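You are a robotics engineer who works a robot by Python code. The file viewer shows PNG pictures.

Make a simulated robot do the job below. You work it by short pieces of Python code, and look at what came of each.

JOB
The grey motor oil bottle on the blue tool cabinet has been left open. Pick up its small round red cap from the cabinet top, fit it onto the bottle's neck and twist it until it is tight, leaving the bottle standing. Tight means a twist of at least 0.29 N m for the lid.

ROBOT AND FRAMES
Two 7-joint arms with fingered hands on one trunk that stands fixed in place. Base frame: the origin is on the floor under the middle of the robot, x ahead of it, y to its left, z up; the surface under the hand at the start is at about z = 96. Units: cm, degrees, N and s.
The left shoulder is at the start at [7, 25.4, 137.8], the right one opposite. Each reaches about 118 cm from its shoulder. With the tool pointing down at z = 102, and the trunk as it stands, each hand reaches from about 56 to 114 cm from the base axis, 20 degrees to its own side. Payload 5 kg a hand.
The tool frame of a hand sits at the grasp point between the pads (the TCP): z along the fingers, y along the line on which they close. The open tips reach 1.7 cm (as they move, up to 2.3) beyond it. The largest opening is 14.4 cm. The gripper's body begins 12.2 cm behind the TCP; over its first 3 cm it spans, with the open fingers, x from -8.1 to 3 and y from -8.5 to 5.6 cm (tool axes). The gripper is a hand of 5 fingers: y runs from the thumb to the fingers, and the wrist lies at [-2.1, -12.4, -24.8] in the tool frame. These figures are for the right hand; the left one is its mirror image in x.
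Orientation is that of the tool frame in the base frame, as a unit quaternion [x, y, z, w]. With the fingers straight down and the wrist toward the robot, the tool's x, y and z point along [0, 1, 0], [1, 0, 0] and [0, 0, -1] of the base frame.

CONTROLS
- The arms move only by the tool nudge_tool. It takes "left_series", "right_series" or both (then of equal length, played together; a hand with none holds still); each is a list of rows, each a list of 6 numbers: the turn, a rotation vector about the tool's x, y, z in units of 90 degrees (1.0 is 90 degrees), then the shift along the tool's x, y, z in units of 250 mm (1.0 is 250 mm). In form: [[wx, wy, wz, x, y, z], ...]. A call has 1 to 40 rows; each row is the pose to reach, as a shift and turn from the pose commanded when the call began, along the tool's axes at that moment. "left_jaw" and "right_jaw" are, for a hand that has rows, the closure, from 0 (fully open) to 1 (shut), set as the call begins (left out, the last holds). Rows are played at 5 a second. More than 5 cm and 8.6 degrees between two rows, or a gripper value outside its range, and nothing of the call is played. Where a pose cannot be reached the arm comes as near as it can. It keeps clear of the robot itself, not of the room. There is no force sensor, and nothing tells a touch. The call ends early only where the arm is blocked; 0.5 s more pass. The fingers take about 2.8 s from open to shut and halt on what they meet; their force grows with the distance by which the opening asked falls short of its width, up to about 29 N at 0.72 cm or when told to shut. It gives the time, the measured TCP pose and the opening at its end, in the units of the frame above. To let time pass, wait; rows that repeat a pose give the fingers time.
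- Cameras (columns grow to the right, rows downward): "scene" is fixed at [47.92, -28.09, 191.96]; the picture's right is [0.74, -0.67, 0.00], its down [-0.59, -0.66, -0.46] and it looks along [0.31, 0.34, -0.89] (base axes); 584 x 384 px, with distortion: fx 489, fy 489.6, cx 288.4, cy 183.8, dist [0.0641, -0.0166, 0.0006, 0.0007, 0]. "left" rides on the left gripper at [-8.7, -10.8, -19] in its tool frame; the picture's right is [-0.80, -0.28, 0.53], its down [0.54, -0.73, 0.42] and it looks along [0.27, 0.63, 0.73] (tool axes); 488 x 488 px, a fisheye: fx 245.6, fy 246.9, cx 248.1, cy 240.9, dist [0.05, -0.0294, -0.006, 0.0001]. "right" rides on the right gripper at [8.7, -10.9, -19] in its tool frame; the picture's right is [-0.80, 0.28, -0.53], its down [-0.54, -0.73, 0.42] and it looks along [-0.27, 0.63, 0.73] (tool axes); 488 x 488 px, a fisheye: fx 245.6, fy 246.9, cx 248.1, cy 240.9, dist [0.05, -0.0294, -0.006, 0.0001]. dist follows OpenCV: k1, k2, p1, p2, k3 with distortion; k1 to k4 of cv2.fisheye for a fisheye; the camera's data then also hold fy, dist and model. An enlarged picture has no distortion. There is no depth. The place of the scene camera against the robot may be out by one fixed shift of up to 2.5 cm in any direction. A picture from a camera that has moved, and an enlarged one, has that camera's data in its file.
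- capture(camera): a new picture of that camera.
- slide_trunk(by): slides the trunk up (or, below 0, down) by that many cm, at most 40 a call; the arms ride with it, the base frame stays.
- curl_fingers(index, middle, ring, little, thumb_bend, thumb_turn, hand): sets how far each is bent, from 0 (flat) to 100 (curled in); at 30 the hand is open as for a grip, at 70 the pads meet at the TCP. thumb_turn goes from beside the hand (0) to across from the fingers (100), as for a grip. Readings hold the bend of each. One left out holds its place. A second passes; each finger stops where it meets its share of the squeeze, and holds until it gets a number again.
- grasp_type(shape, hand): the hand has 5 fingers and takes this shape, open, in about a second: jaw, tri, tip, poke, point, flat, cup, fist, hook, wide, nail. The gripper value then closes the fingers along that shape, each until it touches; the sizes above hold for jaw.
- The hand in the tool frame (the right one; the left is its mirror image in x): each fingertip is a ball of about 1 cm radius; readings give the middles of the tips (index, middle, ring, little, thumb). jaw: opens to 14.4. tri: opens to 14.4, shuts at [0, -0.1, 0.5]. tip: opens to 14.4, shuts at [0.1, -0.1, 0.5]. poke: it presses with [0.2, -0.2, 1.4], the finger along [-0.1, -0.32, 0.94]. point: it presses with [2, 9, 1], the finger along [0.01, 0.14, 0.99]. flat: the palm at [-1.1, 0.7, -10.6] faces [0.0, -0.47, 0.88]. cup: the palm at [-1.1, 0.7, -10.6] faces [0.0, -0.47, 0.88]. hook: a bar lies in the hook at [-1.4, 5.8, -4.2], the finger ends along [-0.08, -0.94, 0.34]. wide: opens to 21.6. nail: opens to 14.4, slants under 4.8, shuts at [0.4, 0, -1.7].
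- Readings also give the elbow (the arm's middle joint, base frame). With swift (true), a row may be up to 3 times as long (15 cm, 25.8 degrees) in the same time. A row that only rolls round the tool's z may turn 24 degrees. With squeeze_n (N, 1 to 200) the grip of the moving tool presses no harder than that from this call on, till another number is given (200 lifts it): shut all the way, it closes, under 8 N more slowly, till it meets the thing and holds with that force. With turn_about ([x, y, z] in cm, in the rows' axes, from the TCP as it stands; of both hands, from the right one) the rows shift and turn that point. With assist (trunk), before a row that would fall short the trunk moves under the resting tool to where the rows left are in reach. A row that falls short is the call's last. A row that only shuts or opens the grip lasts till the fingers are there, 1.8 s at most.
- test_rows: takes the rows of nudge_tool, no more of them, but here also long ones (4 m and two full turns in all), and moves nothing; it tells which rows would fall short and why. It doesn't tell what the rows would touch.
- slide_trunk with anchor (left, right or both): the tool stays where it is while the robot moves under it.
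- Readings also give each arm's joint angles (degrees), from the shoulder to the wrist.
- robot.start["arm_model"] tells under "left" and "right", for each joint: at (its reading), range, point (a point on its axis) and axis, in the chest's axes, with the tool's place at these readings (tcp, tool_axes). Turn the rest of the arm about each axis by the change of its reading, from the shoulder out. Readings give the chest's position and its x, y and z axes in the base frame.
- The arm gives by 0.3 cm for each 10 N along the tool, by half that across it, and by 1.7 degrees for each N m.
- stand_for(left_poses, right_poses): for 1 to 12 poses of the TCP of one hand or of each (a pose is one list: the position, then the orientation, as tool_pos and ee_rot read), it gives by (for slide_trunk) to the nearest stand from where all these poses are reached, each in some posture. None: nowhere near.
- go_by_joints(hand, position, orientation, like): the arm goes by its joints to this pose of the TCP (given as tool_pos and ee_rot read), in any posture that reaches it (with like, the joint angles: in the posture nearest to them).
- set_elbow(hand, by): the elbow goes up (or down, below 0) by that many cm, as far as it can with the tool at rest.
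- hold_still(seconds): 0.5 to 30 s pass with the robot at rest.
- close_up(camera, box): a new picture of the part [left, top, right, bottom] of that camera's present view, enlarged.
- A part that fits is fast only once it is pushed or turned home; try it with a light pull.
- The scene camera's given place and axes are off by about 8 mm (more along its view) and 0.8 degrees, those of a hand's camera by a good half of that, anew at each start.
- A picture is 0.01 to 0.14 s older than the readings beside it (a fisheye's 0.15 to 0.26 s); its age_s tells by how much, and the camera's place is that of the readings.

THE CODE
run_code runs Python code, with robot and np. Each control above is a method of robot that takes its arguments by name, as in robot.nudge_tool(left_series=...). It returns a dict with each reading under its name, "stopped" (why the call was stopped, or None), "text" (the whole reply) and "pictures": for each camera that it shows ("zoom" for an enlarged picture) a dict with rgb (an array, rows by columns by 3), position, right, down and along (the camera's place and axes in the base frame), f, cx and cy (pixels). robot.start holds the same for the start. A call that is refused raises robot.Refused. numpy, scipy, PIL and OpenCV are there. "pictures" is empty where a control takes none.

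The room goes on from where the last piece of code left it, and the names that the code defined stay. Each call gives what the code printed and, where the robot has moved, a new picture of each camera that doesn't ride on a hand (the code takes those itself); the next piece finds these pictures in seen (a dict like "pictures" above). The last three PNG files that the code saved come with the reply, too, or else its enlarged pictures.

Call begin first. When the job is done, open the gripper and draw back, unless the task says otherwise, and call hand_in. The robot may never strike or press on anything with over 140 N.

Request:
begin()

```text
The code runs in /workdir/runs/start0.
t: 0.0
left_tool_pos: [69.73, 20.76, 139.41]
left_ee_rot: [0.706, 0.708, 0.001, -0.001]
left_opening: 14.36
left_shape: jaw
left_bend: [30.0, 30.0, 30.0, 30.0, 30.0, 97.0]
left_fingertips: [[-0.87, 8.09, 0.51], [1.58, 8.18, 0.69], [3.93, 8.2, 0.03], [6.07, 7.96, -2.58], [0.08, -8.25, 0.31]]
left_joint angles: [81.4, 37.7, -40.9, 111.8, 60.9, -115.7, 51.8]
left_elbow: [45.36, 52.0, 134.64]
right_tool_pos: [68.76, -34.35, 132.22]
right_ee_rot: [0.707, 0.707, 0.0, -0.001]
right_opening: 14.38
right_shape: jaw
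right_bend: [30.0, 30.0, 30.0, 30.0, 30.0, 97.0]
right_fingertips: [[0.85, 8.06, 0.53], [-1.54, 8.24, 0.66], [-3.96, 8.31, -0.07], [-6.1, 8.03, -2.6], [-0.05, -8.28, 0.29]]
right_joint angles: [80.8, 61.9, -51.6, 116.3, -109.9, 94.9, -133.6]
right_elbow: [31.57, -65.55, 136.26]
trunk travel left (down, up): [-47.5, 46.5]
chest position: [0.77, -0.07, 137.62]
chest axes: [[1.0, 0.0002, -0.0056], [-0.0002, 1.0, 0.0007], [0.0056, -0.0007, 1.0]]
at 0 s; pictures: scene
```

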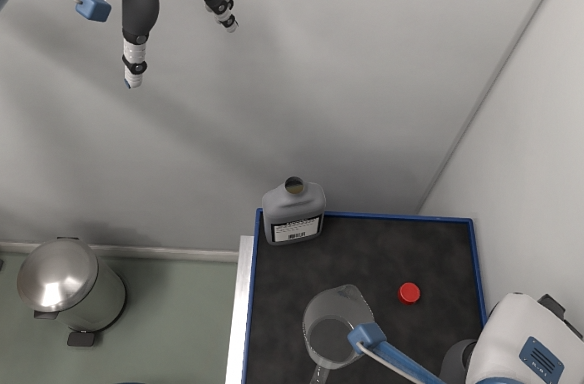

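```python
from PIL import Image
import json
print(robot.start.keys())
def save(p,name): Image.fromarray(np.asarray(p['rgb']).astype(np.uint8)).save(name)
for k,v in robot.start.items():
    if k not in('pictures','text'): print(k,v)
print({k:(v if k!='rgb' else v.shape) for k,v in robot.start['pictures']['scene'].items()})
r=robot.capture(camera='right'); save(r['pictures']['right'],'r.png'); print({k:(v if k!='rgb' else v.shape) for k,v in r['pictures']['right'].items()})
r=robot.capture(camera='left'); save(r['pictures']['left'],'l.png')
r=robot.close_up(camera='scene',box=[230,150,500,384]); save(r['pictures']['zoom'],'z.png');print({k:(v if k!='rgb' else v.shape) for k,v in r['pictures']['zoom'].items()})
```

```text
dict_keys(['stopped', 'text', 't', 'left_tool_pos', 'left_ee_rot', 'left_opening', 'left_shape', 'left_bend', 'left_fingertips', 'left_joint angles', 'left_elbow', 'right_tool_pos', 'right_ee_rot', 'right_opening', 'right_shape', 'right_bend', 'right_fingertips', 'right_joint angles', 'right_elbow', 'trunk travel left (down, up)', 'chest position', 'chest axes', 'pictures', 'arm_model'])
stopped None
t 0.0
left_tool_pos [69.73, 20.76, 139.41]
left_ee_rot [0.706, 0.708, 0.001, -0.001]
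left_opening 14.36
left_shape jaw
left_bend [30.0, 30.0, 30.0, 30.0, 30.0, 97.0]
left_fingertips [[-0.87, 8.09, 0.51], [1.58, 8.18, 0.69], [3.93, 8.2, 0.03], [6.07, 7.96, -2.58], [0.08, -8.25, 0.31]]
left_joint angles [81.4, 37.7, -40.9, 111.8, 60.9, -115.7, 51.8]
left_elbow [45.36, 52.0, 134.64]
right_tool_pos [68.76, -34.35, 132.22]
right_ee_rot [0.707, 0.707, 0.0, -0.001]
right_opening 14.38
right_shape jaw
right_bend [30.0, 30.0, 30.0, 30.0, 30.0, 97.0]
right_fingertips [[0.85, 8.06, 0.53], [-1.54, 8.24, 0.66], [-3.96, 8.31, -0.07], [-6.1, 8.03, -2.6], [-0.05, -8.28, 0.29]]
right_joint angles [80.8, 61.9, -51.6, 116.3, -109.9, 94.9, -133.6]
right_elbow [31.57, -65.55, 136.26]
trunk travel left (down, up) [-47.5, 46.5]
chest position [0.77, -0.07, 137.62]
chest axes [[1.0, 0.0002, -0.0056], [-0.0002, 1.0, 0.0007], [0.0056, -0.0007, 1.0]]
arm_model {'left': {'at': [81.43, 37.72, -40.94, 111.82, 60.93, -115.68, 51.85], 'range': [[-66.0, 170.0], [-23.0, 147.0], [-147.0, 147.0], [2.0, 144.0], [-164.0, 164.0], [-115.0, 115.0], [-172.0, 172.0]], 'point': [[6.23, 17.27, 0.07], [6.23, 25.47, 0.06], [17.22, 34.06, -1.54], [44.64, 52.28, -2.84], [50.32, 43.81, 7.14], [55.54, 23.01, 27.21], [58.9, 23.01, 22.85]], 'axis': [[0.0, -1.0, 0.0007], [0.1434, 0.0007, 0.9897], [-0.7828, -0.6117, 0.1139], [0.3634, -0.5981, -0.7143], [-0.1779, 0.7081, -0.6833], [-0.6228, -0.6186, -0.479], [-0.6095, -0.0001, 0.7927]], 'slides': [False, False, False, False, False, False, False], 'tcp': [68.22, 20.88, 2.51], 'tool_axes': [[-0.0009, 1.0, -0.0006], [1.0, 0.0009, 0.0097], [0.0097, -0.0006, -1.0]]}, 'right': {'at': [80.76, 61.92, -51.63, 116.33, -109.9, 94.88, -133.56], 'range': [[-66.0, 170.0], [-23.0, 147.0], [-147.0, 147.0], [2.0, 144.0], [-164.0, 164.0], [-115.0, 115.0], [-172.0, 172.0]], 'point':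 [[6.23, -17.07, 0.09], [6.23, -25.27, 0.1], [12.76, -37.66, -0.92], [30.73, -65.27, -1.51], [40.22, -57.49, 5.76], [54.69, -36.26, 20.02], [58.04, -36.27, 15.66]], 'axis': [[0.0, -1.0, 0.0007], [-0.1551, -0.0007, -0.9879], [0.4649, -0.8824, -0.0723], [-0.4195, -0.2915, 0.8597], [0.4926, 0.7224, 0.4853], [-0.5742, 0.6888, -0.4425], [0.6097, -0.001, -0.7926]], 'slides': [False, False, False, False, False, False, False], 'tcp': [67.37, -34.16, -4.69], 'tool_axes': [[0.0003, 1.0, -0.001], [1.0, -0.0003, 0.0099], [0.0099, -0.001, -1.0]]}}
{'position': array([ 47.92, -28.09, 191.96]), 'right': array([ 0.7442, -0.668 ,  0.    ]), 'down': array([-0.593 , -0.6606, -0.4603]), 'along': array([ 0.3075,  0.3425, -0.8878]), 'f': 489.0, 'cx': 288.4, 'cy': 183.8, 'fy': 489.6, 'dist': array([ 0.0641, -0.0166,  0.0006,  0.0007,  0.    ]), 'model': 'radial', 'age_s': 0.097, 'rgb': (384, 584, 3)}
{'position': array([ 58.02, -25.6 , 151.12]), 'right': array([ 0.2853, -0.7965,  0.5331]), 'down': array([-0.727 , -0.5423, -0.4212]), 'along': array([ 0.6246, -0.2674, -0.7338]), 'f': 245.6, 'cx': 248.1, 'cy': 240.9, 'fy': 246.9, 'dist': array([ 0.05  , -0.0294, -0.006 ,  0.0001]), 'model': 'fisheye', 'age_s': 0.233, 'rgb': (488, 488, 3)}
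{'position': array([ 47.92, -28.09, 191.96]), 'right': array([ 0.7442, -0.668 ,  0.    ]), 'down': array([-0.593 , -0.6606, -0.4603]), 'along': array([ 0.3075,  0.3425, -0.8878]), 'f': 813.8, 'cx': 166.5, 'cy': 56.0, 'age_s': 0.097, 'rgb': (385, 584, 3)}
at 0 s; pictures: r.png, l.png, z.png
```

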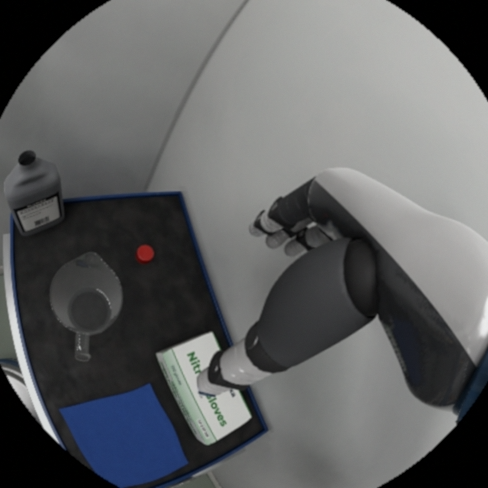

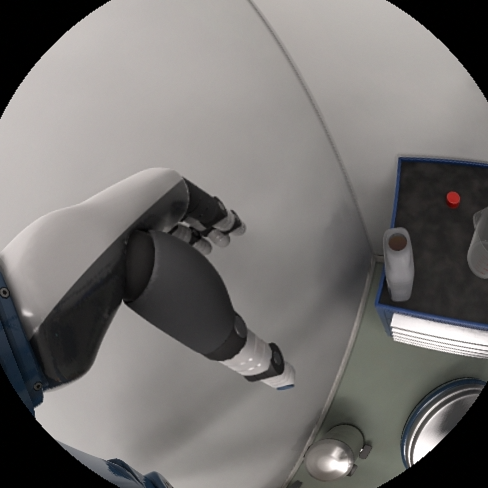

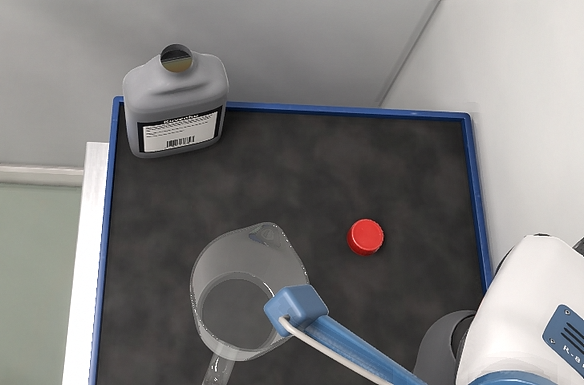

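```python
import cv2
from scipy.spatial.transform import Rotation as Rot
from scipy.optimize import least_squares
np.set_printoptions(precision=2,suppress=True,linewidth=160)
def ray(p,u,v):
    f=p['f'];fy=p.get('fy',f)
    if 'dist' in p and p.get('model') in('fisheye','radial'):
        K=np.array([[f,0,p['cx']],[0,fy,p['cy']],[0,0,1.]])
        if p['model']=='fisheye':
            xd=(u-p['cx'])/f; yd=(v-p['cy'])/fy; td=np.hypot(xd,yd); th=td; k=p['dist']
            for i in range(30):
                th=td/(1+k[0]*th**2+k[1]*th**4+k[2]*th**6+k[3]*th**8)
            s=np.sin(th)/max(td,1e-9); c=np.array([xd*s,yd*s,np.cos(th)])
        else:
            q=cv2.undistortPoints(np.array([[[u,v]]],float),K,np.array(p['dist']))[0,0]; c=np.array([q[0],q[1],1])
    else: c=np.array([(u-p['cx'])/f,(v-p['cy'])/fy,1])
    d=c[0]*np.array(p['right'])+c[1]*np.array(p['down'])+c[2]*np.array(p['along'])
    return np.array(p['position'],float),d/np.linalg.norm(d)
def proj(p,X):
    X=np.atleast_2d(X)-np.array(p['position']); c=np.stack([X@np.array(p['right']),X@np.array(p['down']),X@np.array(p['along'])],1)
    f=p['f'];fy=p.get('fy',f)
    if p.get('model')=='fisheye':
        r=np.hypot(c[:,0],c[:,1]); th=np.arctan2(r,c[:,2]);k=p['dist']; td=th*(1+k[0]*th**2+k[1]*th**4+k[2]*th**6+k[3]*th**8)
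        x=c[:,0]/r*td;y=c[:,1]/r*td
    else:
        x=c[:,0]/c[:,2];y=c[:,1]/c[:,2]
        if p.get('model')=='radial':
            k=p['dist'];r2=x*x+y*y;g=1+k[0]*r2+k[1]*r2**2+k[4]*r2**3
            x,y=x*g+2*k[2]*x*y+k[3]*(r2+2*x*x), y*g+k[2]*(r2+2*y*y)+2*k[3]*x*y
    return np.stack([p['cx']+f*x,p['cy']+fy*y],1)
def atz(p,u,v,z):
    o,d=ray(p,u,v); return o+d*(z-o[2])/d[2]
def tri(obs):
    A=np.zeros((3,3));b=np.zeros(3);R=[ray(*o) for o in obs]
    for o,d in R:
        M=np.eye(3)-np.outer(d,d);A+=M;b+=M@o
    X=np.linalg.solve(A,b)
    return X,np.array([np.linalg.norm(np.cross(X-o,d)) for o,d in R])
S0=robot.capture(camera='scene')['pictures']['scene'];R0=robot.capture(camera='right')['pictures']['right'];L0=robot.capture(camera='left')['pictures']['left']
print('cap',tri([(S0,409.7,292),(R0,145,253),(L0,453.5,198.5)]))
print('neck',tri([(S0,294,184),(R0,27,157),(L0,397.5,241.5)]))
print('corner far right',tri([(S0,471,219),(R0,181,192),(L0,399,157)]))
print('corner far left',tri([(S0,258,209),(L0,376,304)]))
Z1=robot.close_up(camera='scene',box=[240,165,350,255])['pictures']['zoom'];save(Z1,'z1.png')
Z2=robot.close_up(camera='scene',box=[370,265,450,325])['pictures']['zoom'];save(Z2,'z2.png')
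Z3=robot.close_up(camera='right',box=[0,130,200,380])['pictures']['zoom'];save(Z3,'z3.png')
```

```text
cap (array([ 82.71, -23.69,  97.75]), array([1.3 , 1.17, 0.33]))
neck (array([ 74.7 ,   1.43, 117.73]), array([1.46, 0.98, 0.69]))
corner far right (array([104.6 , -21.89,  97.02]), array([1.43, 0.97, 0.59]))
corner far left (array([73.34, 10.04, 92.66]), array([0.28, 0.28]))
at 0 s; pictures: z1.png, z2.png, z3.png
```

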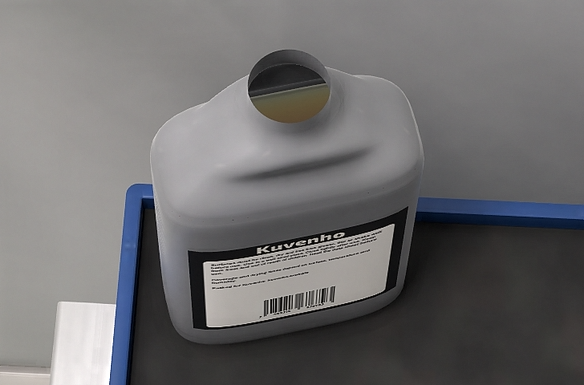

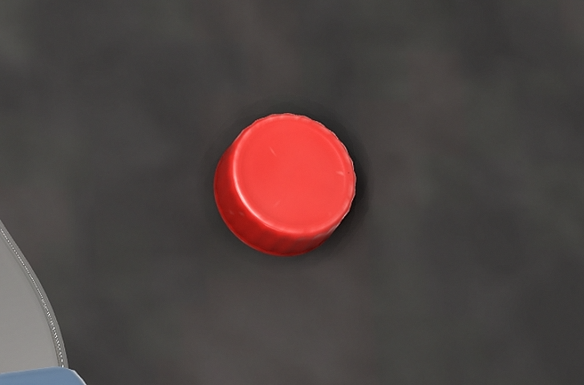

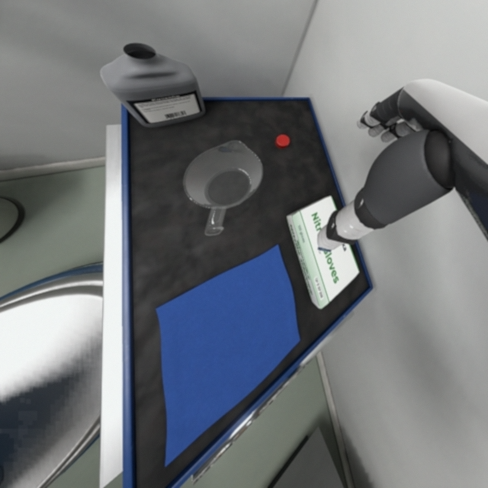

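```python
for n,uv in dict(fl=(258,209),fr=(471,219),botL=(268,246),botR=(321,236),jugbase=(331,340),left_near=(244,383),right_near=(485,320)).items(): print(n,atz(S0,*uv,96.5))
for n,uv in dict(fr=(181,192),nr=(268,431),cap=(145,253),botL=(19,236),botR=(64,221),jugbase=(90,311),box1=(157,353),box2=(212,332),box3=(252,418),box4=(207,445),cl1=(60,409),cl2=(151,384)).items(): print('R',n,atz(R0,*uv,96.5))
for n,uv in dict(fr=(399,157),fl=(376,304),cap=(453.5,198.5),botn=(400,299)).items(): print('L',n,atz(L0,*uv,96.5))
print('wall base (floor)',atz(S0,0,251,0),atz(S0,235,262,0))
print('wall base L',atz(L0,290,485,0),atz(L0,345,370,0),atz(L0,378,260,0))
# corner of the room
for uv in [(420,210),(540,3)]: 
    o,d=ray(S0,*uv);print('corner S',o,d/np.hypot(d[0],d[1]))
for uv in [(147,190),(245,3)]: 
    o,d=ray(R0,*uv);print('corner R',o,d/np.hypot(d[0],d[1]))
for uv in [(372,255),(250,3)]: 
    o,d=ray(L0,*uv);print('corner L',o,d/np.hypot(d[0],d[1]))
Z4=robot.close_up(camera='left',box=[360,140,488,330])['pictures']['zoom'];save(Z4,'z1.png')
Z5=robot.close_up(camera='right',box=[0,140,100,250])['pictures']['zoom'];save(Z5,'z2.png')
Z6=robot.close_up(camera='scene',box=[280,270,400,384])['pictures']['zoom'];save(Z6,'z3.png')
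```

```text
fl [72.09  8.57 96.5 ]
fr [103.98 -23.07  96.5 ]
botL [68.22  0.82 96.5 ]
botR [77.87 -4.89 96.5 ]
jugbase [ 64.92 -21.11  96.5 ]
left_near [ 48.09 -15.92  96.5 ]
right_near [ 89.32 -37.79  96.5 ]
R fr [105.44 -20.9   96.5 ]
R nr [ 56.25 -69.12  96.5 ]
R cap [ 83.4  -22.45  96.5 ]
R botL [68.53  4.71 96.5 ]
R botR [78.26 -1.94 96.5 ]
R jugbase [ 65.07 -18.97  96.5 ]
R box1 [ 64.52 -35.55  96.5 ]
R box2 [ 74.74 -45.38  96.5 ]
R box3 [ 58.57 -63.15  96.5 ]
R box4 [ 49.06 -53.96  96.5 ]
R cl1 [ 43.42 -22.38  96.5 ]
R cl2 [ 57.85 -37.08  96.5 ]
L fr [105.62 -22.03  96.5 ]
L fl [72.79 10.14 96.5 ]
L cap [ 83.55 -24.4   96.5 ]
L botn [70.6  4.5 96.5]
wall base (floor) [  6.94 101.31   0.  ] [74.27 33.83 -0.  ]
wall base L [  2.7  104.51   0.  ] [66.98 42.37  0.  ] [118.16  -9.16   0.  ]
corner S [ 47.92 -28.09 191.96] [ 0.97  0.26 -1.85]
corner S [ 47.92 -28.09 191.96] [ 0.96  0.26 -0.78]
corner R [ 58.02 -25.6  151.12] [ 0.96  0.29 -1.27]
corner R [ 58.02 -25.6  151.12] [ 0.96  0.29 -0.09]
corner L [ 59.14  12.14 158.56] [ 0.96 -0.3  -2.35]
corner L [ 59.14  12.14 158.56] [ 0.96 -0.29 -0.09]
at 0 s; pictures: z1.png, z2.png, z3.png
```

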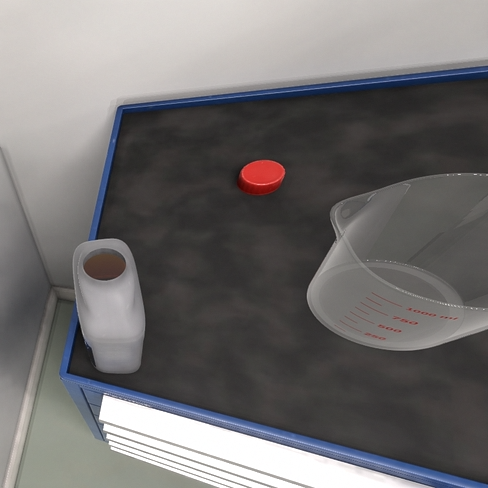

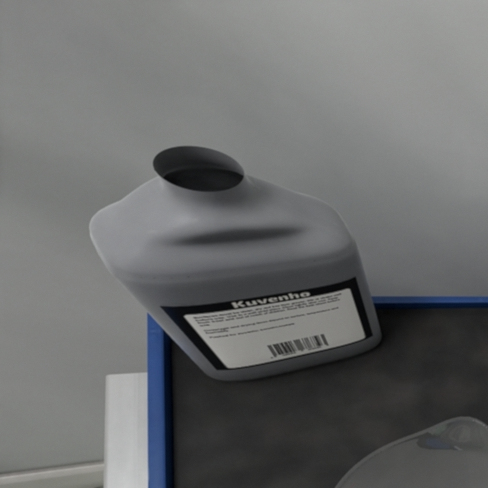

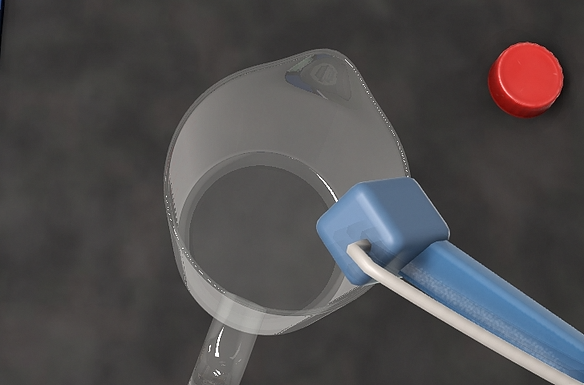

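```python
import time
state={k:v for k,v in robot.start.items()}
def upd(r):
    for k,v in r.items():
        if k not in('pictures',): state[k]=v
    return r
def pose(h,r=None):
    r=r or state
    return np.array(r[h+'_tool_pos'],float),Rot.from_quat(r[h+'_ee_rot'])
def rows_to(p0,R0_,p1,R1,dp=2.5,da=6,n=None):
    rv=(R0_.inv()*R1).as_rotvec(); d=R0_.inv().apply(np.array(p1)-p0)
    n=n or int(max(1,np.ceil(np.linalg.norm(d)/dp),np.ceil(np.degrees(np.linalg.norm(rv))/da)))
    return [list(map(float,np.r_[rv*(i/n)/(np.pi/2),d*(i/n)/25])) for i in range(1,n+1)]
def frame(y,z):
    z=np.array(z,float);z/=np.linalg.norm(z);y=np.array(y,float);y=y-z*(y@z);y/=np.linalg.norm(y)
    return Rot.from_matrix(np.stack([np.cross(y,z),y,z],1))
def down(yaw): return frame([np.cos(np.radians(yaw)),np.sin(np.radians(yaw)),0],[0,0,-1])
def side(yaw,pitch=0):
    a=np.radians(yaw);b=np.radians(pitch)
    return frame([-np.sin(a),np.cos(a),0],[np.cos(a)*np.cos(b),np.sin(a)*np.cos(b),-np.sin(b)])
def walls(P):
    P=np.array(P); return (110-P[0]-P[1])/1.414,(128-P[0]+P[1])/1.414
def rep(h):
    p,R=pose(h);e=state[h+'_elbow'];w=p+R.apply([2.1 if h=='left' else -2.1,-12.4,-24.8])
    print(h,'t',state.get('t'),'pos',p,'y',R.apply([0,1,0]).round(3),'z',R.apply([0,0,1]).round(3),'open',state[h+'_opening'],'\n  elbow',e,'walls',np.array(walls(e)),'wrist',w,'q',state[h+'_joint angles'],'stopped',state['stopped'])
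AM=robot.start['arm_model']
def fk(h,q):
    m=AM[h];T=np.eye(4);pts=[]
    for i in range(7):
        pts.append((T@np.r_[m['point'][i],1])[:3])
        R=Rot.from_rotvec(np.array(m['axis'][i])/np.linalg.norm(m['axis'][i])*np.radians(q[i]-m['at'][i])).as_matrix();A=np.eye(4);A[:3,:3]=R;A[:3,3]=np.array(m['point'][i])-R@np.array(m['point'][i]);T=T@A
    C=np.array(state['chest axes']).T;c=np.array(state['chest position'])
    return C@(T@np.r_[m['tcp'],1])[:3]+c,Rot.from_matrix(C@T[:3,:3]@np.array(m['tool_axes']).T),np.array(pts)@C.T+c
for h in('left','right'):
    p,R,pts=fk(h,state[h+'_joint angles']);print(p,R.as_quat(),pts)
p,R=pose('left')
rows=rows_to(p,R,[56,13,120],side(-31))
r=robot.test_rows(left_series=rows);print(r)
```

```text
[ 69.01  20.83 139.76] [0.71 0.71 0.   0.  ] [[  7.    17.2  137.67]
 [  7.    25.4  137.66]
 [ 17.98  33.99 136.  ]
 [ 45.39  52.21 134.55]
 [ 51.13  43.74 144.49]
 [ 56.47  22.94 164.53]
 [ 59.81  22.95 160.15]]
[ 68.14 -34.22 132.59] [0.71 0.71 0.   0.  ] [[  7.   -17.14 137.66]
 [  7.01 -25.34 137.67]
 [ 13.54 -37.72 136.61]
 [ 31.52 -65.32 135.91]
 [ 41.04 -57.55 143.14]
 [ 55.58 -36.34 157.36]
 [ 58.91 -36.35 152.99]]
{'stopped': None, 'text': 'left hand would fall short: row 9, 10, 11, 12, 13, 14, 15, 16, 17, 18 (row 9: joint 4 at its end (1 is at the shoulder); short by 1.0 cm and 4.0 degrees; the last pose is in reach with the trunk moved by 10.0 cm; with assist the robot looks for a place from which the rows are in reach)\nleft fingertips at the last pose, as now bent (base frame): [[60.5, 19.7, 121.0], [60.6, 19.7, 118.5], [60.2, 20.1, 116.2], [57.8, 21.2, 114.0], [51.8, 5.7, 120.2]]', 'left hand would fall short': 'row 9, 10, 11, 12, 13, 14, 15, 16, 17, 18 (row 9: joint 4 at its end (1 is at the shoulder); short by 1.0 cm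 and 4.0 degrees; the last pose is in reach with the trunk moved by 10.0 cm; with assist the robot looks for a place from which the rows are in reach)', 'left fingertips at the last pose, as now bent (base frame)': [[60.5, 19.7, 121.0], [60.6, 19.7, 118.5], [60.2, 20.1, 116.2], [57.8, 21.2, 114.0], [51.8, 5.7, 120.2]], 'pictures': {}}
at 0 s; pictures: scene
```

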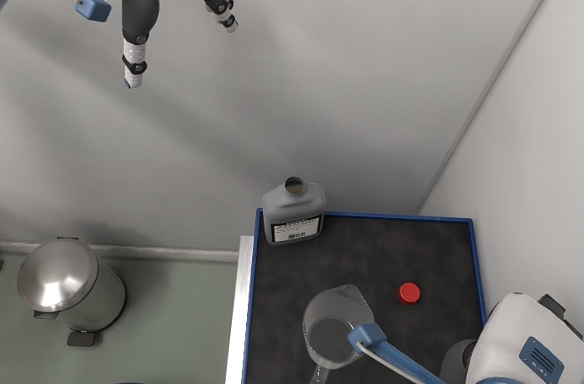

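```python
def ik(h,p,R,q0,w=0.02,dz=0):
    m=AM[h];lo=np.array(m['range'])[:,0]-0.8;hi=np.array(m['range'])[:,1]+0.8;q0=np.clip(np.array(q0,float),lo+1e-3,hi-1e-3)
    def f(q):
        a,B,_=fk(h,q);return np.r_[a+[0,0,dz]-p,np.degrees((B.inv()*R).as_rotvec())*0.5,w*(q-q0)]
    s=least_squares(f,q0,bounds=(lo,hi));return s.x,np.linalg.norm(s.fun[:6])
def sim(h,way,q=None,dz=0,verbose=True):
    q=np.array(state[h+'_joint angles']) if q is None else q;p,R=pose(h)
    for p1,R1 in way:
        p1=np.array(p1,float);rv=(R.inv()*R1).as_rotvec();n=int(max(1,np.linalg.norm(p1-p)/4,np.degrees(np.linalg.norm(rv))/10));mw=99;me=0
        for i in range(1,n+1):
            q,e=ik(h,p+(p1-p)*i/n,R*Rot.from_rotvec(rv*i/n),q,dz=dz);el=fk(h,q)[2][3]+[0,0,dz];mw=min(mw,*walls(el));me=max(me,e)
        p,R=p1,R1
        if verbose: print(p,'q',q.round(0),'elbow',el.round(0),'minwall',round(mw,1),'err',round(me,2))
    return q
sim('left',[([70,8,135],side(-31,50)),([66,8,125],side(-31,20)),([62,9,107],side(-31,0)),([73,2.5,106],side(-31,0))])
print()
sim('left',[([68,10,135],side(-20,55)),([64,9,120],side(-31,30)),([62,9,110],side(-31,15)),([73,2.5,106],side(-31,15))])
rng=np.random.default_rng(0)
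def sols(h,p,R,n=25,dz=0):
    m=np.array(AM[h]['range']);out=[]
    for i in range(n):
        q,e=ik(h,np.array(p,float),R,rng.uniform(m[:,0],m[:,1]),w=0.001,dz=dz)
        if e<0.2: out.append((q,fk(h,q)[2][3]+[0,0,dz]))
    return sorted(out,key=lambda s:s[1][2])
for q,e in sols('left',[73,2.5,106],side(-31,0)): print(q.round(0),e.round(0))
print(robot.stand_for(left_poses=[[73,2.5,106,*side(-31).as_quat()],[62,9,107,*side(-31).as_quat()]],right_poses=[[75,1.5,118,*down(45).as_quat()],[75,1.5,118,*down(-45).as_quat()]])['text'])
```

```text
[ 70.   8. 135.] q [  94.   33.  -73.  125.   50. -116.  147.] elbow [ 48.  48. 141.] minwall 9.1 err 0.05
[ 66.   8. 125.] q [  78.   40.  -89.  142.    5. -110.  170.] elbow [ 44.  53. 130.] minwall 8.9 err 0.05
[ 62.   9. 107.] q [ 22.  40. -70. 129. -55. -83. 173.] elbow [ 22.  53. 103.] minwall 10.0 err 0.14
[ 73.    2.5 106. ] q [ 30.  29. -68. 114. -50. -77. 173.] elbow [ 29.  45. 101.] minwall 24.8 err 0.01

[ 68.  10. 135.] q [ 110.   32.  -88.  122.   66. -116.  162.] elbow [ 46.  47. 152.] minwall 8.6 err 0.05
[ 64.   9. 120.] q [  84.   40.  -96.  143.   15. -110.  173.] elbow [ 45.  53. 133.] minwall 8.8 err 0.05
[ 62.   9. 110.] q [  55.   42.  -95.  138.  -27. -104.  173.] elbow [ 37.  54. 116.] minwall 10.1 err 0.06
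[ 73.    2.5 106. ] q [ 54.  32. -89. 119. -24. -94. 173.] elbow [ 41.  47. 113.] minwall 13.9 err 0.01
[-10. -22. -12. 114. 131.  18. -66.] [ 3.  7. 95.]
[-10. -24. -11. 114. 134.  17. -71.] [ 3.  6. 95.]
[ 18.  22. -54. 114. 125.  67. -16.] [22. 41. 96.]
[ 30.  29. -68. 114. -50. -77. 173.] [ 29.  45. 101.]
[ 30.  29. -68. 114. -50. -77. 173.] [ 29.  45. 101.]
[ 30.  29. -68. 114. -50. -77. 173.] [ 29.  45. 101.]
[  51.   32.  -93.  114.  -40.  -92. -173.] [ 40.  47. 112.]
[  51.   32.  -93.  114.  -40.  -92. -173.] [ 40.  47. 112.]
[  52.   32.  -94.  114.  -39.  -92. -172.] [ 40.  47. 112.]
[  72.   27. -117.  114.  154.  103.   24.] [ 48.  44. 123.]
by: 0.0
at 0 s; pictures: scene
```

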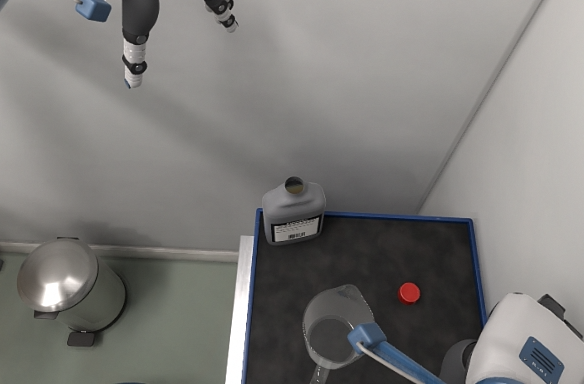

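```python
for dz in(0,15):
    print('dz',dz)
    q=sim('right',[([75,1.5,119],down(30))],dz=dz)
    for rngs in (range(45,136,15),range(15,-91,-15)):
        qq=q.copy()
        for yaw in rngs:
            qq,e=ik('right',np.array([75,1.5,119]),down(yaw),qq,dz=dz);pts=fk('right',qq)[2]+[0,0,dz]
            print(yaw,qq.round(0),'el',pts[3].round(0),'wr',pts[5].round(0),round(e,2))
    for yaw in (0,30,60,90):
        qq,e=ik('right',np.array([83,-23.5,98]),down(yaw),q,dz=dz);pts=fk('right',qq)[2]+[0,0,dz]
        print('cap',yaw,qq.round(0),'el',pts[3].round(0),np.array(walls(pts[3])),'wr',pts[5].round(0),round(e,2))
```

```text
dz 0
[ 75.    1.5 119. ] q [  77.   27.  -65.  103. -122.   82. -141.] elbow [ 49. -44. 129.] minwall 20.9 err 0.01
45 [  76.   28.  -63.  100. -113.   77. -159.] el [ 49. -45. 129.] wr [ 68.  -9. 144.] 0.03
60 [  88.   32.  -80.   97.  -95.   62. -173.] el [ 49. -47. 137.] wr [ 70. -10. 144.] 0.89
75 [ 102.   32.  -99.  102.  -91.   48. -173.] el [ 48. -48. 146.] wr [ 66.  -9. 143.] 6.96
90 [ 120.   28. -124.  109.  -90.   25. -173.] el [ 45. -44. 157.] wr [ 63.  -9. 141.] 12.64
105 [ 125.   10. -148.   78. -165.  -54. -101.] el [ 47. -31. 162.] wr [ 80. -11. 142.] 3.55
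120 [ 122.    7. -148.   70. -165.  -67. -110.] el [ 48. -29. 160.] wr [ 83. -10. 142.] 4.67
135 [ 119.    4. -148.   62. -165.  -79. -119.] el [ 49. -26. 158.] wr [ 86.  -8. 142.] 6.45
15 [  77.   25.  -66.  104. -129.   90. -125.] el [ 50. -42. 129.] wr [ 64.  -4. 144.] 0.02
0 [  78.   22.  -68.  104. -134.   99. -111.] el [ 51. -40. 130.] wr [ 63.  -1. 144.] 0.02
-15 [  78.   18.  -68.  102. -137.  108.  -98.] el [ 52. -37. 130.] wr [ 62.   3. 144.] 0.02
-30 [  81.   15.  -71.   98. -136.  116.  -85.] el [ 53. -34. 131.] wr [ 63.   6. 144.] 0.03
-45 [  90.   13.  -83.   93. -123.  116.  -66.] el [ 53. -33. 138.] wr [ 65.   9. 144.] 0.06
-60 [  97.   10.  -92.   86. -110.  116.  -50.] el [ 53. -30. 143.] wr [ 67.  11. 144.] 0.04
-75 [102.   6. -98.  80. -99. 116. -37.] el [ 53. -27. 147.] wr [ 70.  13. 144.] 0.03
-90 [ 105.    3. -104.   72.  -87.  116.  -26.] el [ 53. -24. 149.] wr [ 73.  14. 144.] 0.03
cap 0 [  61.   44.  -67.   96. -139.   69. -128.] el [ 39. -55. 121.] [89.29 23.69] wr [ 71. -26. 123.] 0.04
cap 30 [  61.   46.  -66.   91. -117.   56. -168.] el [ 38. -57. 122.] [91.03 23.37] wr [ 73. -31. 123.] 0.06
cap 60 [ 111.   37. -144.   95.  -92.   10. -173.] el [ 44. -52. 149.] [83.16 22.71] wr [ 71. -31. 122.] 7.37
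cap 90 [ 101.   28. -148.   61. -165.  -54. -116.] el [ 49. -46. 143.] [75.59 23.5 ] wr [ 84. -40. 118.] 7.28
dz 15
[ 75.    1.5 119. ] q [  66.   29.  -71.  103. -132.   72. -140.] elbow [ 46. -45. 137.] minwall 22.2 err 0.03
45 [  67.   30.  -70.  100. -122.   66. -159.] el [ 46. -46. 137.] wr [ 68.  -9. 144.] 0.04
60 [  84.   32.  -93.   96. -101.   48. -173.] el [ 48. -47. 148.] wr [ 70. -10. 144.] 0.61
75 [ 107.   26. -125.  100.  -91.   23. -173.] el [ 49. -43. 163.] wr [ 67.  -9. 143.] 5.58
90 [ 116.   12. -148.   85. -165.  -32.  -99.] el [ 50. -33. 170.] wr [ 76. -12. 143.] 2.67
105 [ 113.   10. -148.   78. -165.  -44. -109.] el [ 51. -32. 168.] wr [ 79. -12. 142.] 3.94
120 [ 111.    8. -148.   72. -165.  -56. -119.] el [ 52. -30. 166.] wr [ 82. -11. 142.] 5.88
135 [ 108.    5. -148.   64. -165.  -68. -128.] el [ 52. -28. 164.] wr [ 85. -10. 141.] 8.4
15 [  65.   26.  -70.  104. -140.   81. -124.] el [ 47. -43. 136.] wr [ 64.  -4. 144.] 0.03
0 [  65.   23.  -71.  103. -146.   91. -111.] el [ 48. -40. 135.] wr [ 63.  -1. 144.] 0.02
-15 [  65.   19.  -70.  101. -150.  102.  -99.] el [ 49. -37. 134.] wr [ 62.   3. 144.] 0.02
-30 [  64.   14.  -69.   97. -153.  111.  -88.] el [ 49. -34. 134.] wr [ 63.   6. 144.] 0.02
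-45 [  70.   12.  -76.   92. -144.  116.  -70.] el [ 51. -32. 138.] wr [ 65.   9. 144.] 0.06
-60 [  79.   10.  -87.   86. -128.  116.  -51.] el [ 53. -30. 144.] wr [ 67.  11. 144.] 0.06
-75 [  84.    6.  -94.   79. -115.  116.  -36.] el [ 54. -27. 148.] wr [ 70.  13. 144.] 0.04
-90 [  88.    3.  -98.   72. -104.  116.  -24.] el [ 54. -25. 150.] wr [ 73.  14. 144.] 0.03
cap 0 [  52.   40.  -70.   87. -148.   58. -126.] el [ 38. -53. 130.] [88.56 26.63] wr [ 71. -26. 123.] 0.04
cap 30 [  54.   42.  -71.   81. -121.   43. -170.] el [ 38. -54. 132.] [89.66 25.52] wr [ 73. -31. 123.] 0.1
cap 60 [  95.   29. -148.   70. -165.  -22. -101.] el [ 49. -46. 153.] [75.63 23.21] wr [ 77. -36. 122.] 1.62
cap 90 [  88.   24. -148.   52. -165.  -51. -121.] el [ 50. -42. 148.] [72.09 24.82] wr [ 83. -39. 120.] 4.54
at 0 s; pictures: none, as the robot has not moved
```

```python
def handpts(h,p,R):
    s=-1 if h=='left' else 1
    P=[[s*x,y,z] for x in(-8.2,3.4) for y in(-9.4,10.3) for z in(-10,1.6)]+[[s*x,y,-15] for x in(-8.2,3.4) for y in(-9.4,5.6)]+[[s*11,-13,-19],[s*11,-9,-19]]
    return p+R.apply(P)
def chk(h,qa,qb,n=12):
    for i in range(n+1):
        q=qa+(qb-qa)*i/n;p,R,pts=fk(h,q);H=handpts(h,p,R)
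        print(q.round(0),'tcp',p.round(0),'el',pts[3].round(0),'wr',pts[5].round(0),'wall hand %.0f el %.0f'%(min(min(walls(x)) for x in H),min(walls(pts[3]))),'minz %.0f miny %.0f'%(H[:,2].min(),H[:,1].min()))
qL=np.array(state['left_joint angles'])
qg,e=ik('left',np.array([73,2.5,106]),side(-31),[18,22,-54,114,125,67,-16],w=0.002);print(qg,e)
qp,e=ik('left',np.array([60,11,108]),side(-31),qg,w=0.002);print(qp,e)
q1,e=ik('left',np.array([62,10,125]),side(-31,-10),qp,w=0.002);print(q1,e)
chk('left',qL,q1)
```

```text
[ 17.82  22.47 -54.01 113.75 124.81  66.76 -15.76] 8.540322198846607e-06
[  5.39  36.78 -53.67 133.02 120.81  71.4  -14.27] 0.00021103716263478673
[ 16.25  31.36 -49.61 141.47 128.11  75.68 -24.16] 0.0003239131530208423
[  81.   38.  -41.  112.   61. -116.   52.] tcp [ 69.  21. 140.] el [ 45.  52. 135.] wr [ 56.  23. 165.] wall hand 1 el 9 minz 138 miny 10
[  76.   37.  -42.  114.   67. -100.   45.] tcp [ 69.  13. 136.] el [ 45.  52. 131.] wr [ 57.  21. 159.] wall hand 8 el 9 minz 133 miny 6
[ 71.  37. -42. 117.  72. -84.  39.] tcp [ 66.   4. 133.] el [ 45.  51. 127.] wr [ 57.  20. 154.] wall hand 16 el 10 minz 128 miny -4
[ 65.  36. -43. 119.  78. -68.  33.] tcp [ 63.  -3. 132.] el [ 44.  51. 123.] wr [ 57.  19. 149.] wall hand 22 el 11 minz 125 miny -12
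[ 60.  36. -44. 122.  83. -52.  26.] tcp [ 58.  -8. 133.] el [ 42.  51. 120.] wr [ 56.  17. 144.] wall hand 26 el 12 minz 123 miny -17
[ 54.  35. -45. 124.  89. -36.  20.] tcp [ 55. -11. 136.] el [ 41.  50. 116.] wr [ 55.  16. 140.] wall hand 30 el 13 minz 124 miny -19
[ 49.  35. -45. 127.  95. -20.  14.] tcp [ 52. -12. 139.] el [ 39.  50. 113.] wr [ 53.  15. 135.] wall hand 32 el 15 minz 127 miny -17
[ 43.  34. -46. 129. 100.  -4.   7.] tcp [ 52. -11. 142.] el [ 36.  49. 110.] wr [ 50.  14. 132.] wall hand 31 el 17 minz 130 miny -15
[ 38.  33. -47. 132. 106.  12.   1.] tcp [ 53.  -8. 144.] el [ 34.  49. 107.] wr [ 48.  14. 128.] wall hand 29 el 19 minz 129 miny -13
[ 33.  33. -47. 134. 111.  28.  -5.] tcp [ 56.  -4. 144.] el [ 31.  49. 105.] wr [ 45.  13. 125.] wall hand 25 el 22 minz 126 miny -11
[ 27.  32. -48. 137. 117.  44. -11.] tcp [ 59.   1. 140.] el [ 28.  48. 102.] wr [ 42.  12. 122.] wall hand 21 el 24 minz 123 miny -7
[ 22.  32. -49. 139. 123.  60. -18.] tcp [ 62.   5. 134.] el [ 24.  48. 100.] wr [ 38.  12. 120.] wall hand 19 el 27 minz 119 miny -4
[ 16.  31. -50. 141. 128.  76. -24.] tcp [ 62.  10. 125.] el [21. 47. 99.] wr [ 35.  12. 119.] wall hand 16 el 30 minz 114 miny 0
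at 0 s; pictures: none, as the robot has not moved
```

```python
cmd={h:pose(h) for h in('left','right')}
def move(h,p1,R1=None,dp=2.5,da=6,n=None,fromcmd=False,hold=0,quiet=False,**kw):
    p0,R0_=cmd[h] if fromcmd else pose(h)
    R1=R0_ if R1 is None else R1
    rows=rows_to(p0,R0_,p1,R1,dp,da,n);rows+= [rows[-1]]*hold
    assert len(rows)<=40,len(rows)
    r=upd(robot.nudge_tool(**{h+'_series':rows},**kw));cmd[h]=(np.array(p1,float),R1)
    if not quiet or r['stopped']: rep(h)
    return r
views=[]
def cap_(cam):
    return robot.capture(camera=cam)['pictures'][cam]
def zoom_at(cam,base,X,half):
    u,v=proj(base,X)[0];H,W=base['rgb'].shape[:2];hw=half*W/H
    u=np.clip(u,hw,W-hw);v=np.clip(v,half,H-half)
    return robot.close_up(camera=cam,box=[float(u-hw),float(v-half),float(u+hw),float(v+half)])['pictures']['zoom']
CAP=np.array([83,-23.5,97.8]);NECK=np.array([74.7,1.5,117.7])
def view(cam,tag,targets=None):
    b=cap_(cam);v=dict(cam=cam,tag=tag,base=b,pose=pose(cam) if cam!='scene' else None)
    for k,(X,half) in (targets or dict(cap=(CAP,41),neck=(NECK,41))).items(): v[k]=zoom_at(cam,b,X,half)
    views.append(v);return v
def mont(ps,name,cols=3):
    ims=[np.asarray(p['rgb'] if isinstance(p,dict) else p).astype(np.uint8) for p in ps];H=max(i.shape[0] for i in ims);W=max(i.shape[1] for i in ims)
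    rows=(len(ims)+cols-1)//cols;M=np.zeros((rows*H,min(cols,len(ims))*W,3),np.uint8)
    for k,i in enumerate(ims): M[k//cols*H:k//cols*H+i.shape[0],k%cols*W:k%cols*W+i.shape[1]]=i
    Image.fromarray(M).save(name)
vS=view('scene','S0',dict(cap=(CAP,32),neck=(NECK,32)));vR0=view('right','R0');vL0=view('left','L0')
r=move('right',[76,-25,126],down(25));print(r['text'])
robot.hold_still(seconds=0.5)
v=view('right','R1');mont([v['base'],v['cap'],v['neck']],'a.png')
```

```text
right t 2.4 pos [ 75.88 -24.94 126.12] y [0.91 0.42 0.  ] z [ 0.  0. -1.] open 14.38 
  elbow [37.75, -60.26, 132.31] walls [93.71 21.21] wrist [ 65.48 -32.09 150.9 ] q [76.5, 51.8, -54.5, 106.5, -107.5, 82.2, -155.9] stopped None
t: 2.4
left_tool_pos: [69.74, 20.81, 139.37]
left_ee_rot: [0.706, 0.708, 0.0, -0.001]
left_opening: 14.36
left_shape: jaw
left_bend: [30.0, 30.0, 30.0, 30.0, 30.0, 97.0]
left_fingertips: [[-0.87, 8.09, 0.51], [1.58, 8.18, 0.69], [3.93, 8.2, 0.03], [6.07, 7.96, -2.58], [0.08, -8.25, 0.31]]
left_joint angles: [81.5, 37.7, -40.9, 111.9, 61.0, -115.8, 51.9]
left_elbow: [45.36, 52.0, 134.64]
right_tool_pos: [75.88, -24.94, 126.12]
right_ee_rot: [0.539, 0.843, 0.001, 0.0]
right_opening: 14.38
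right_shape: jaw
right_bend: [30.0, 30.0, 30.0, 30.0, 30.0, 97.0]
right_fingertips: [[0.85, 8.06, 0.53], [-1.54, 8.24, 0.66], [-3.96, 8.31, -0.07], [-6.1, 8.03, -2.6], [-0.05, -8.28, 0.29]]
right_joint angles: [76.5, 51.8, -54.5, 106.5, -107.5, 82.2, -155.9]
right_elbow: [37.75, -60.26, 132.31]
right joints allow a turn about the tool's z of: [340.0, -10.0]
trunk travel left (down, up): [-47.5, 46.5]
chest position: [0.87, 0.0, 137.68]
chest axes: [[1.0, 0.0001, -0.0061], [-0.0001, 1.0, 0.0004], [0.0061, -0.0004, 1.0]]
at 3 s; pictures: scene, a.png
```

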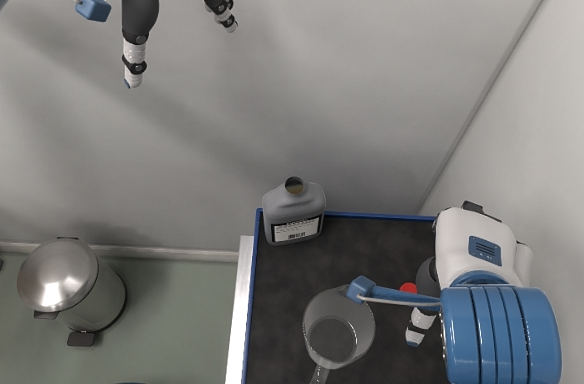

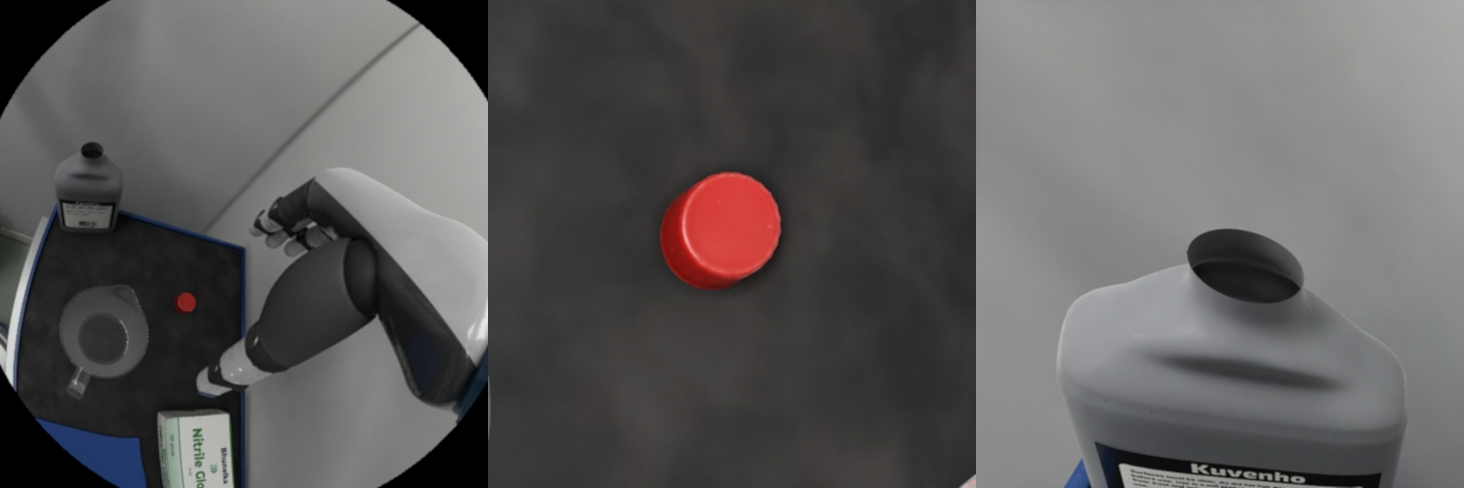

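```python
ims=[]
for tag,p,yaw in(('R2',[77,-9,128],30),('R3',[84,-14,126],-15),('R4',[85,-25,114],10)):
    move('right',p,down(yaw));upd(robot.hold_still(seconds=0.5))
    v=view('right',tag);ims+=[v['base'],v['cap'],v['neck']]
mont(ims,'a.png')
```

```text
right t 4.8 pos [ 77.    -8.82 127.81] y [ 0.86  0.5  -0.01] z [-0.   -0.01 -1.  ] open 14.38 
  elbow [46.84, -50.1, 134.03] walls [80.1  21.97] wrist [ 67.4  -16.68 152.69] q [81.8, 35.7, -59.2, 102.3, -111.5, 85.3, -149.9] stopped None
right t 7.4 pos [ 84.11 -13.85 125.98] y [ 0.97 -0.26  0.01] z [ 0.01  0.   -1.  ] open 14.38 
  elbow [48.69, -46.8, 135.11] walls [76.46 22.99] wrist [ 71.37 -12.72 150.67] q [84.0, 30.9, -64.9, 95.3, -130.8, 100.1, -113.3] stopped None
right t 9.9 pos [ 84.92 -25.01 114.07] y [ 0.98  0.18 -0.  ] z [-0. -0. -1.] open 14.39 
  elbow [40.89, -57.01, 129.07] walls [89.19 21.29] wrist [ 73.12 -29.22 138.89] q [73.4, 46.2, -63.9, 96.0, -122.0, 74.4, -144.3] stopped None
at 10 s; pictures: scene, a.png
```

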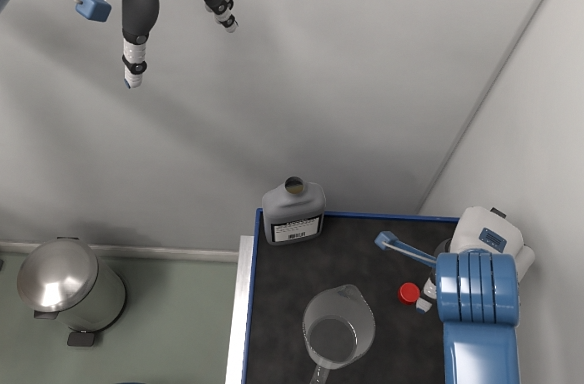

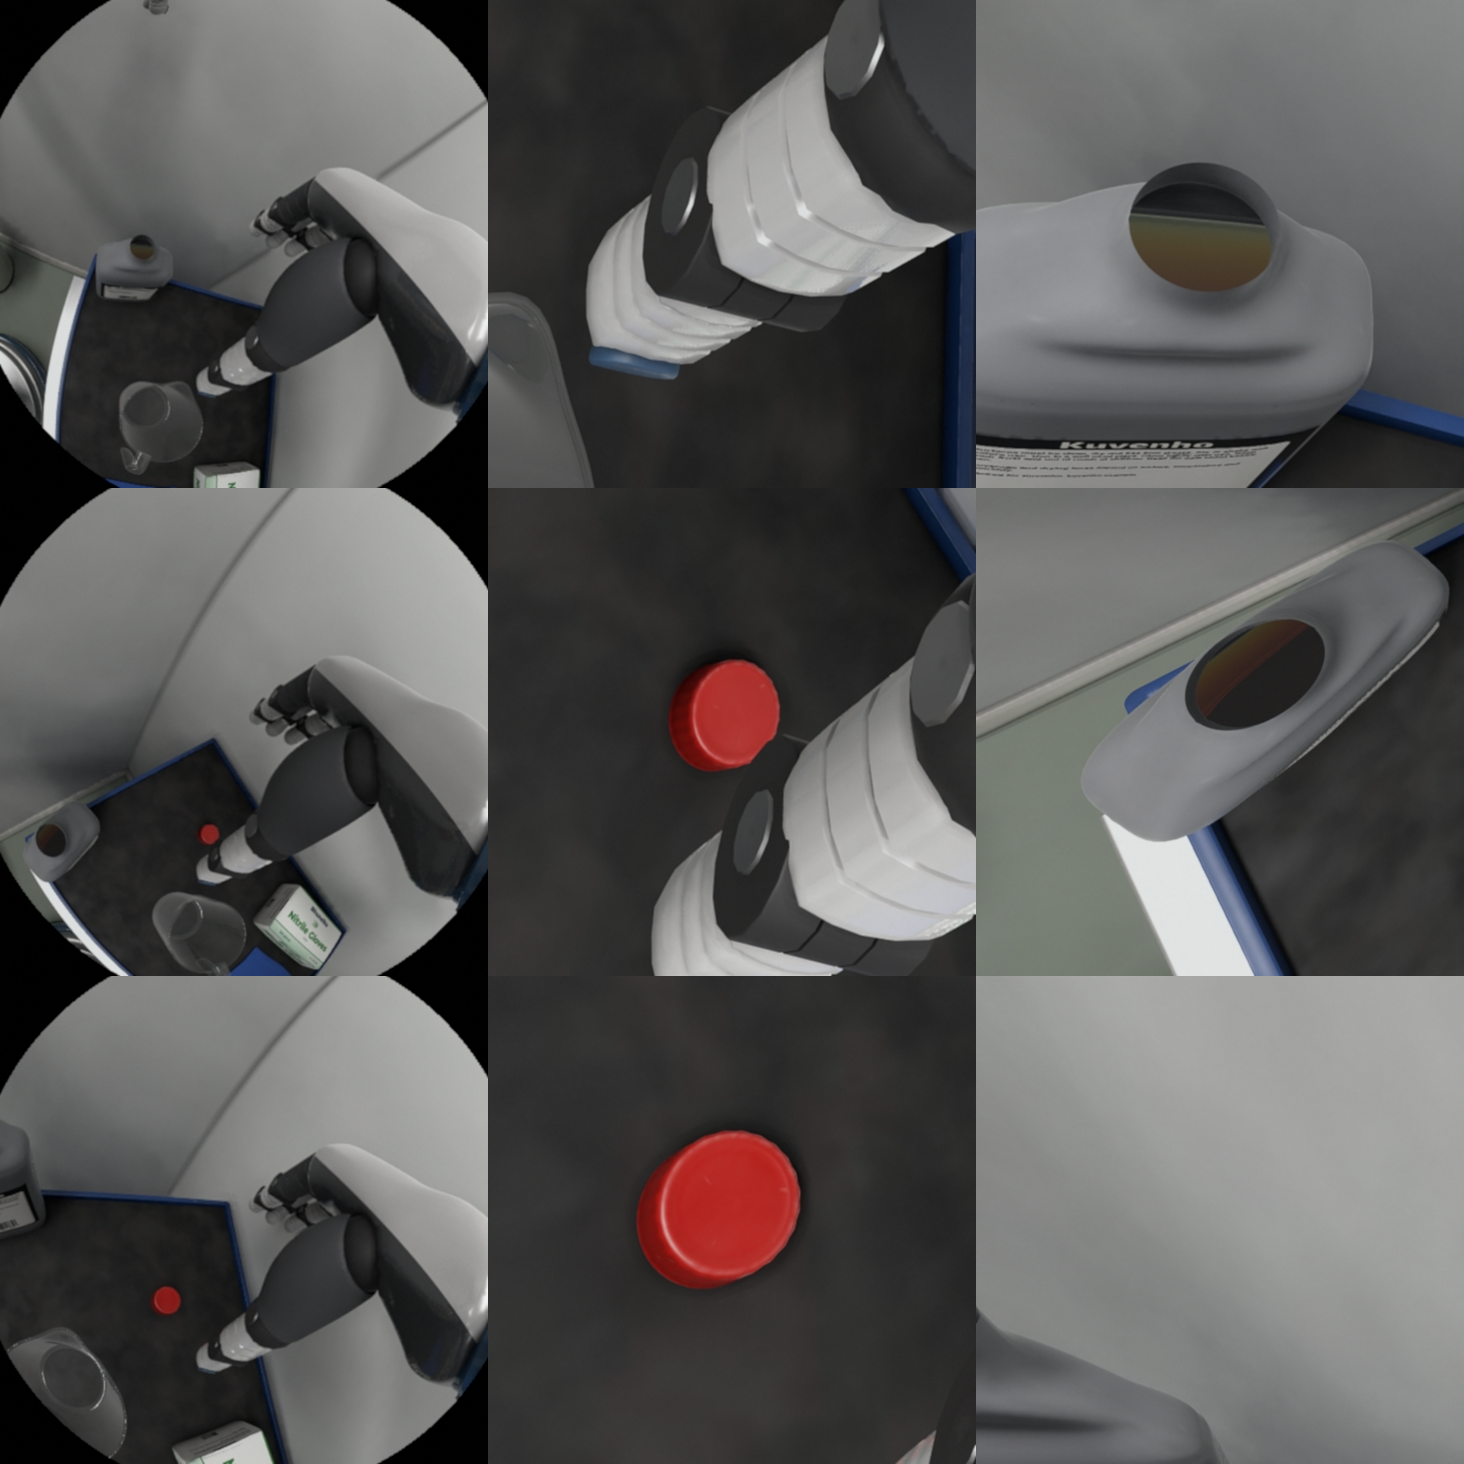

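```python
move('right',[80,-26,124],down(20));move('right',[70,-35,130],down(15))
q1,e=ik('left',np.array([62,10,128]),side(-31,-10),qp,w=0.002);print(q1,e)
qL=np.array(state['left_joint angles'])
def goj(h,q):
    p,R,_=fk(h,q)
    # model offset
    r=upd(robot.go_by_joints(hand=h,position=[float(x) for x in p],orientation=[float(x) for x in R.as_quat()],like=[float(x) for x in q]));cmd[h]=(p,R);print('want',q.round(0));rep(h);return r
goj('left',qL+(q1-qL)*0.17)
```

```text
right t 11.9 pos [ 79.97 -26.09 124.13] y [0.94 0.34 0.  ] z [ 0. -0. -1.] open 14.39 
  elbow [38.54, -59.59, 133.26] walls [92.68 21.12] wrist [ 69.01 -32.25 148.93] q [79.0, 50.6, -59.7, 101.0, -110.0, 79.2, -154.2] stopped None
right t 13.7 pos [ 70.12 -34.91 129.8 ] y [ 0.97  0.26 -0.  ] z [-0. -0. -1.] open 14.39 
  elbow [29.49, -66.58, 135.58] walls [104.02  22.58] wrist [ 58.7  -40.07 154.62] q [80.2, 64.8, -54.3, 112.7, -102.8, 84.2, -150.3] stopped None
[ 19.45  30.36 -48.65 143.7  131.98  78.44 -28.22] 0.00046404803889851413
want [ 71.  36. -42. 117.  73. -83.  38.]
left t 15.8 pos [ 66.14   3.48 133.5 ] y [ 0.81 -0.56  0.18] z [ 0.   -0.3  -0.95] open 14.37 
  elbow [42.91, 55.07, 134.29] walls [ 8.5  99.12] wrist [ 57.31  19.46 154.47] q [80.8, 43.1, -55.3, 117.8, 78.1, -72.8, 41.3] stopped None
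at 16 s; pictures: scene
```

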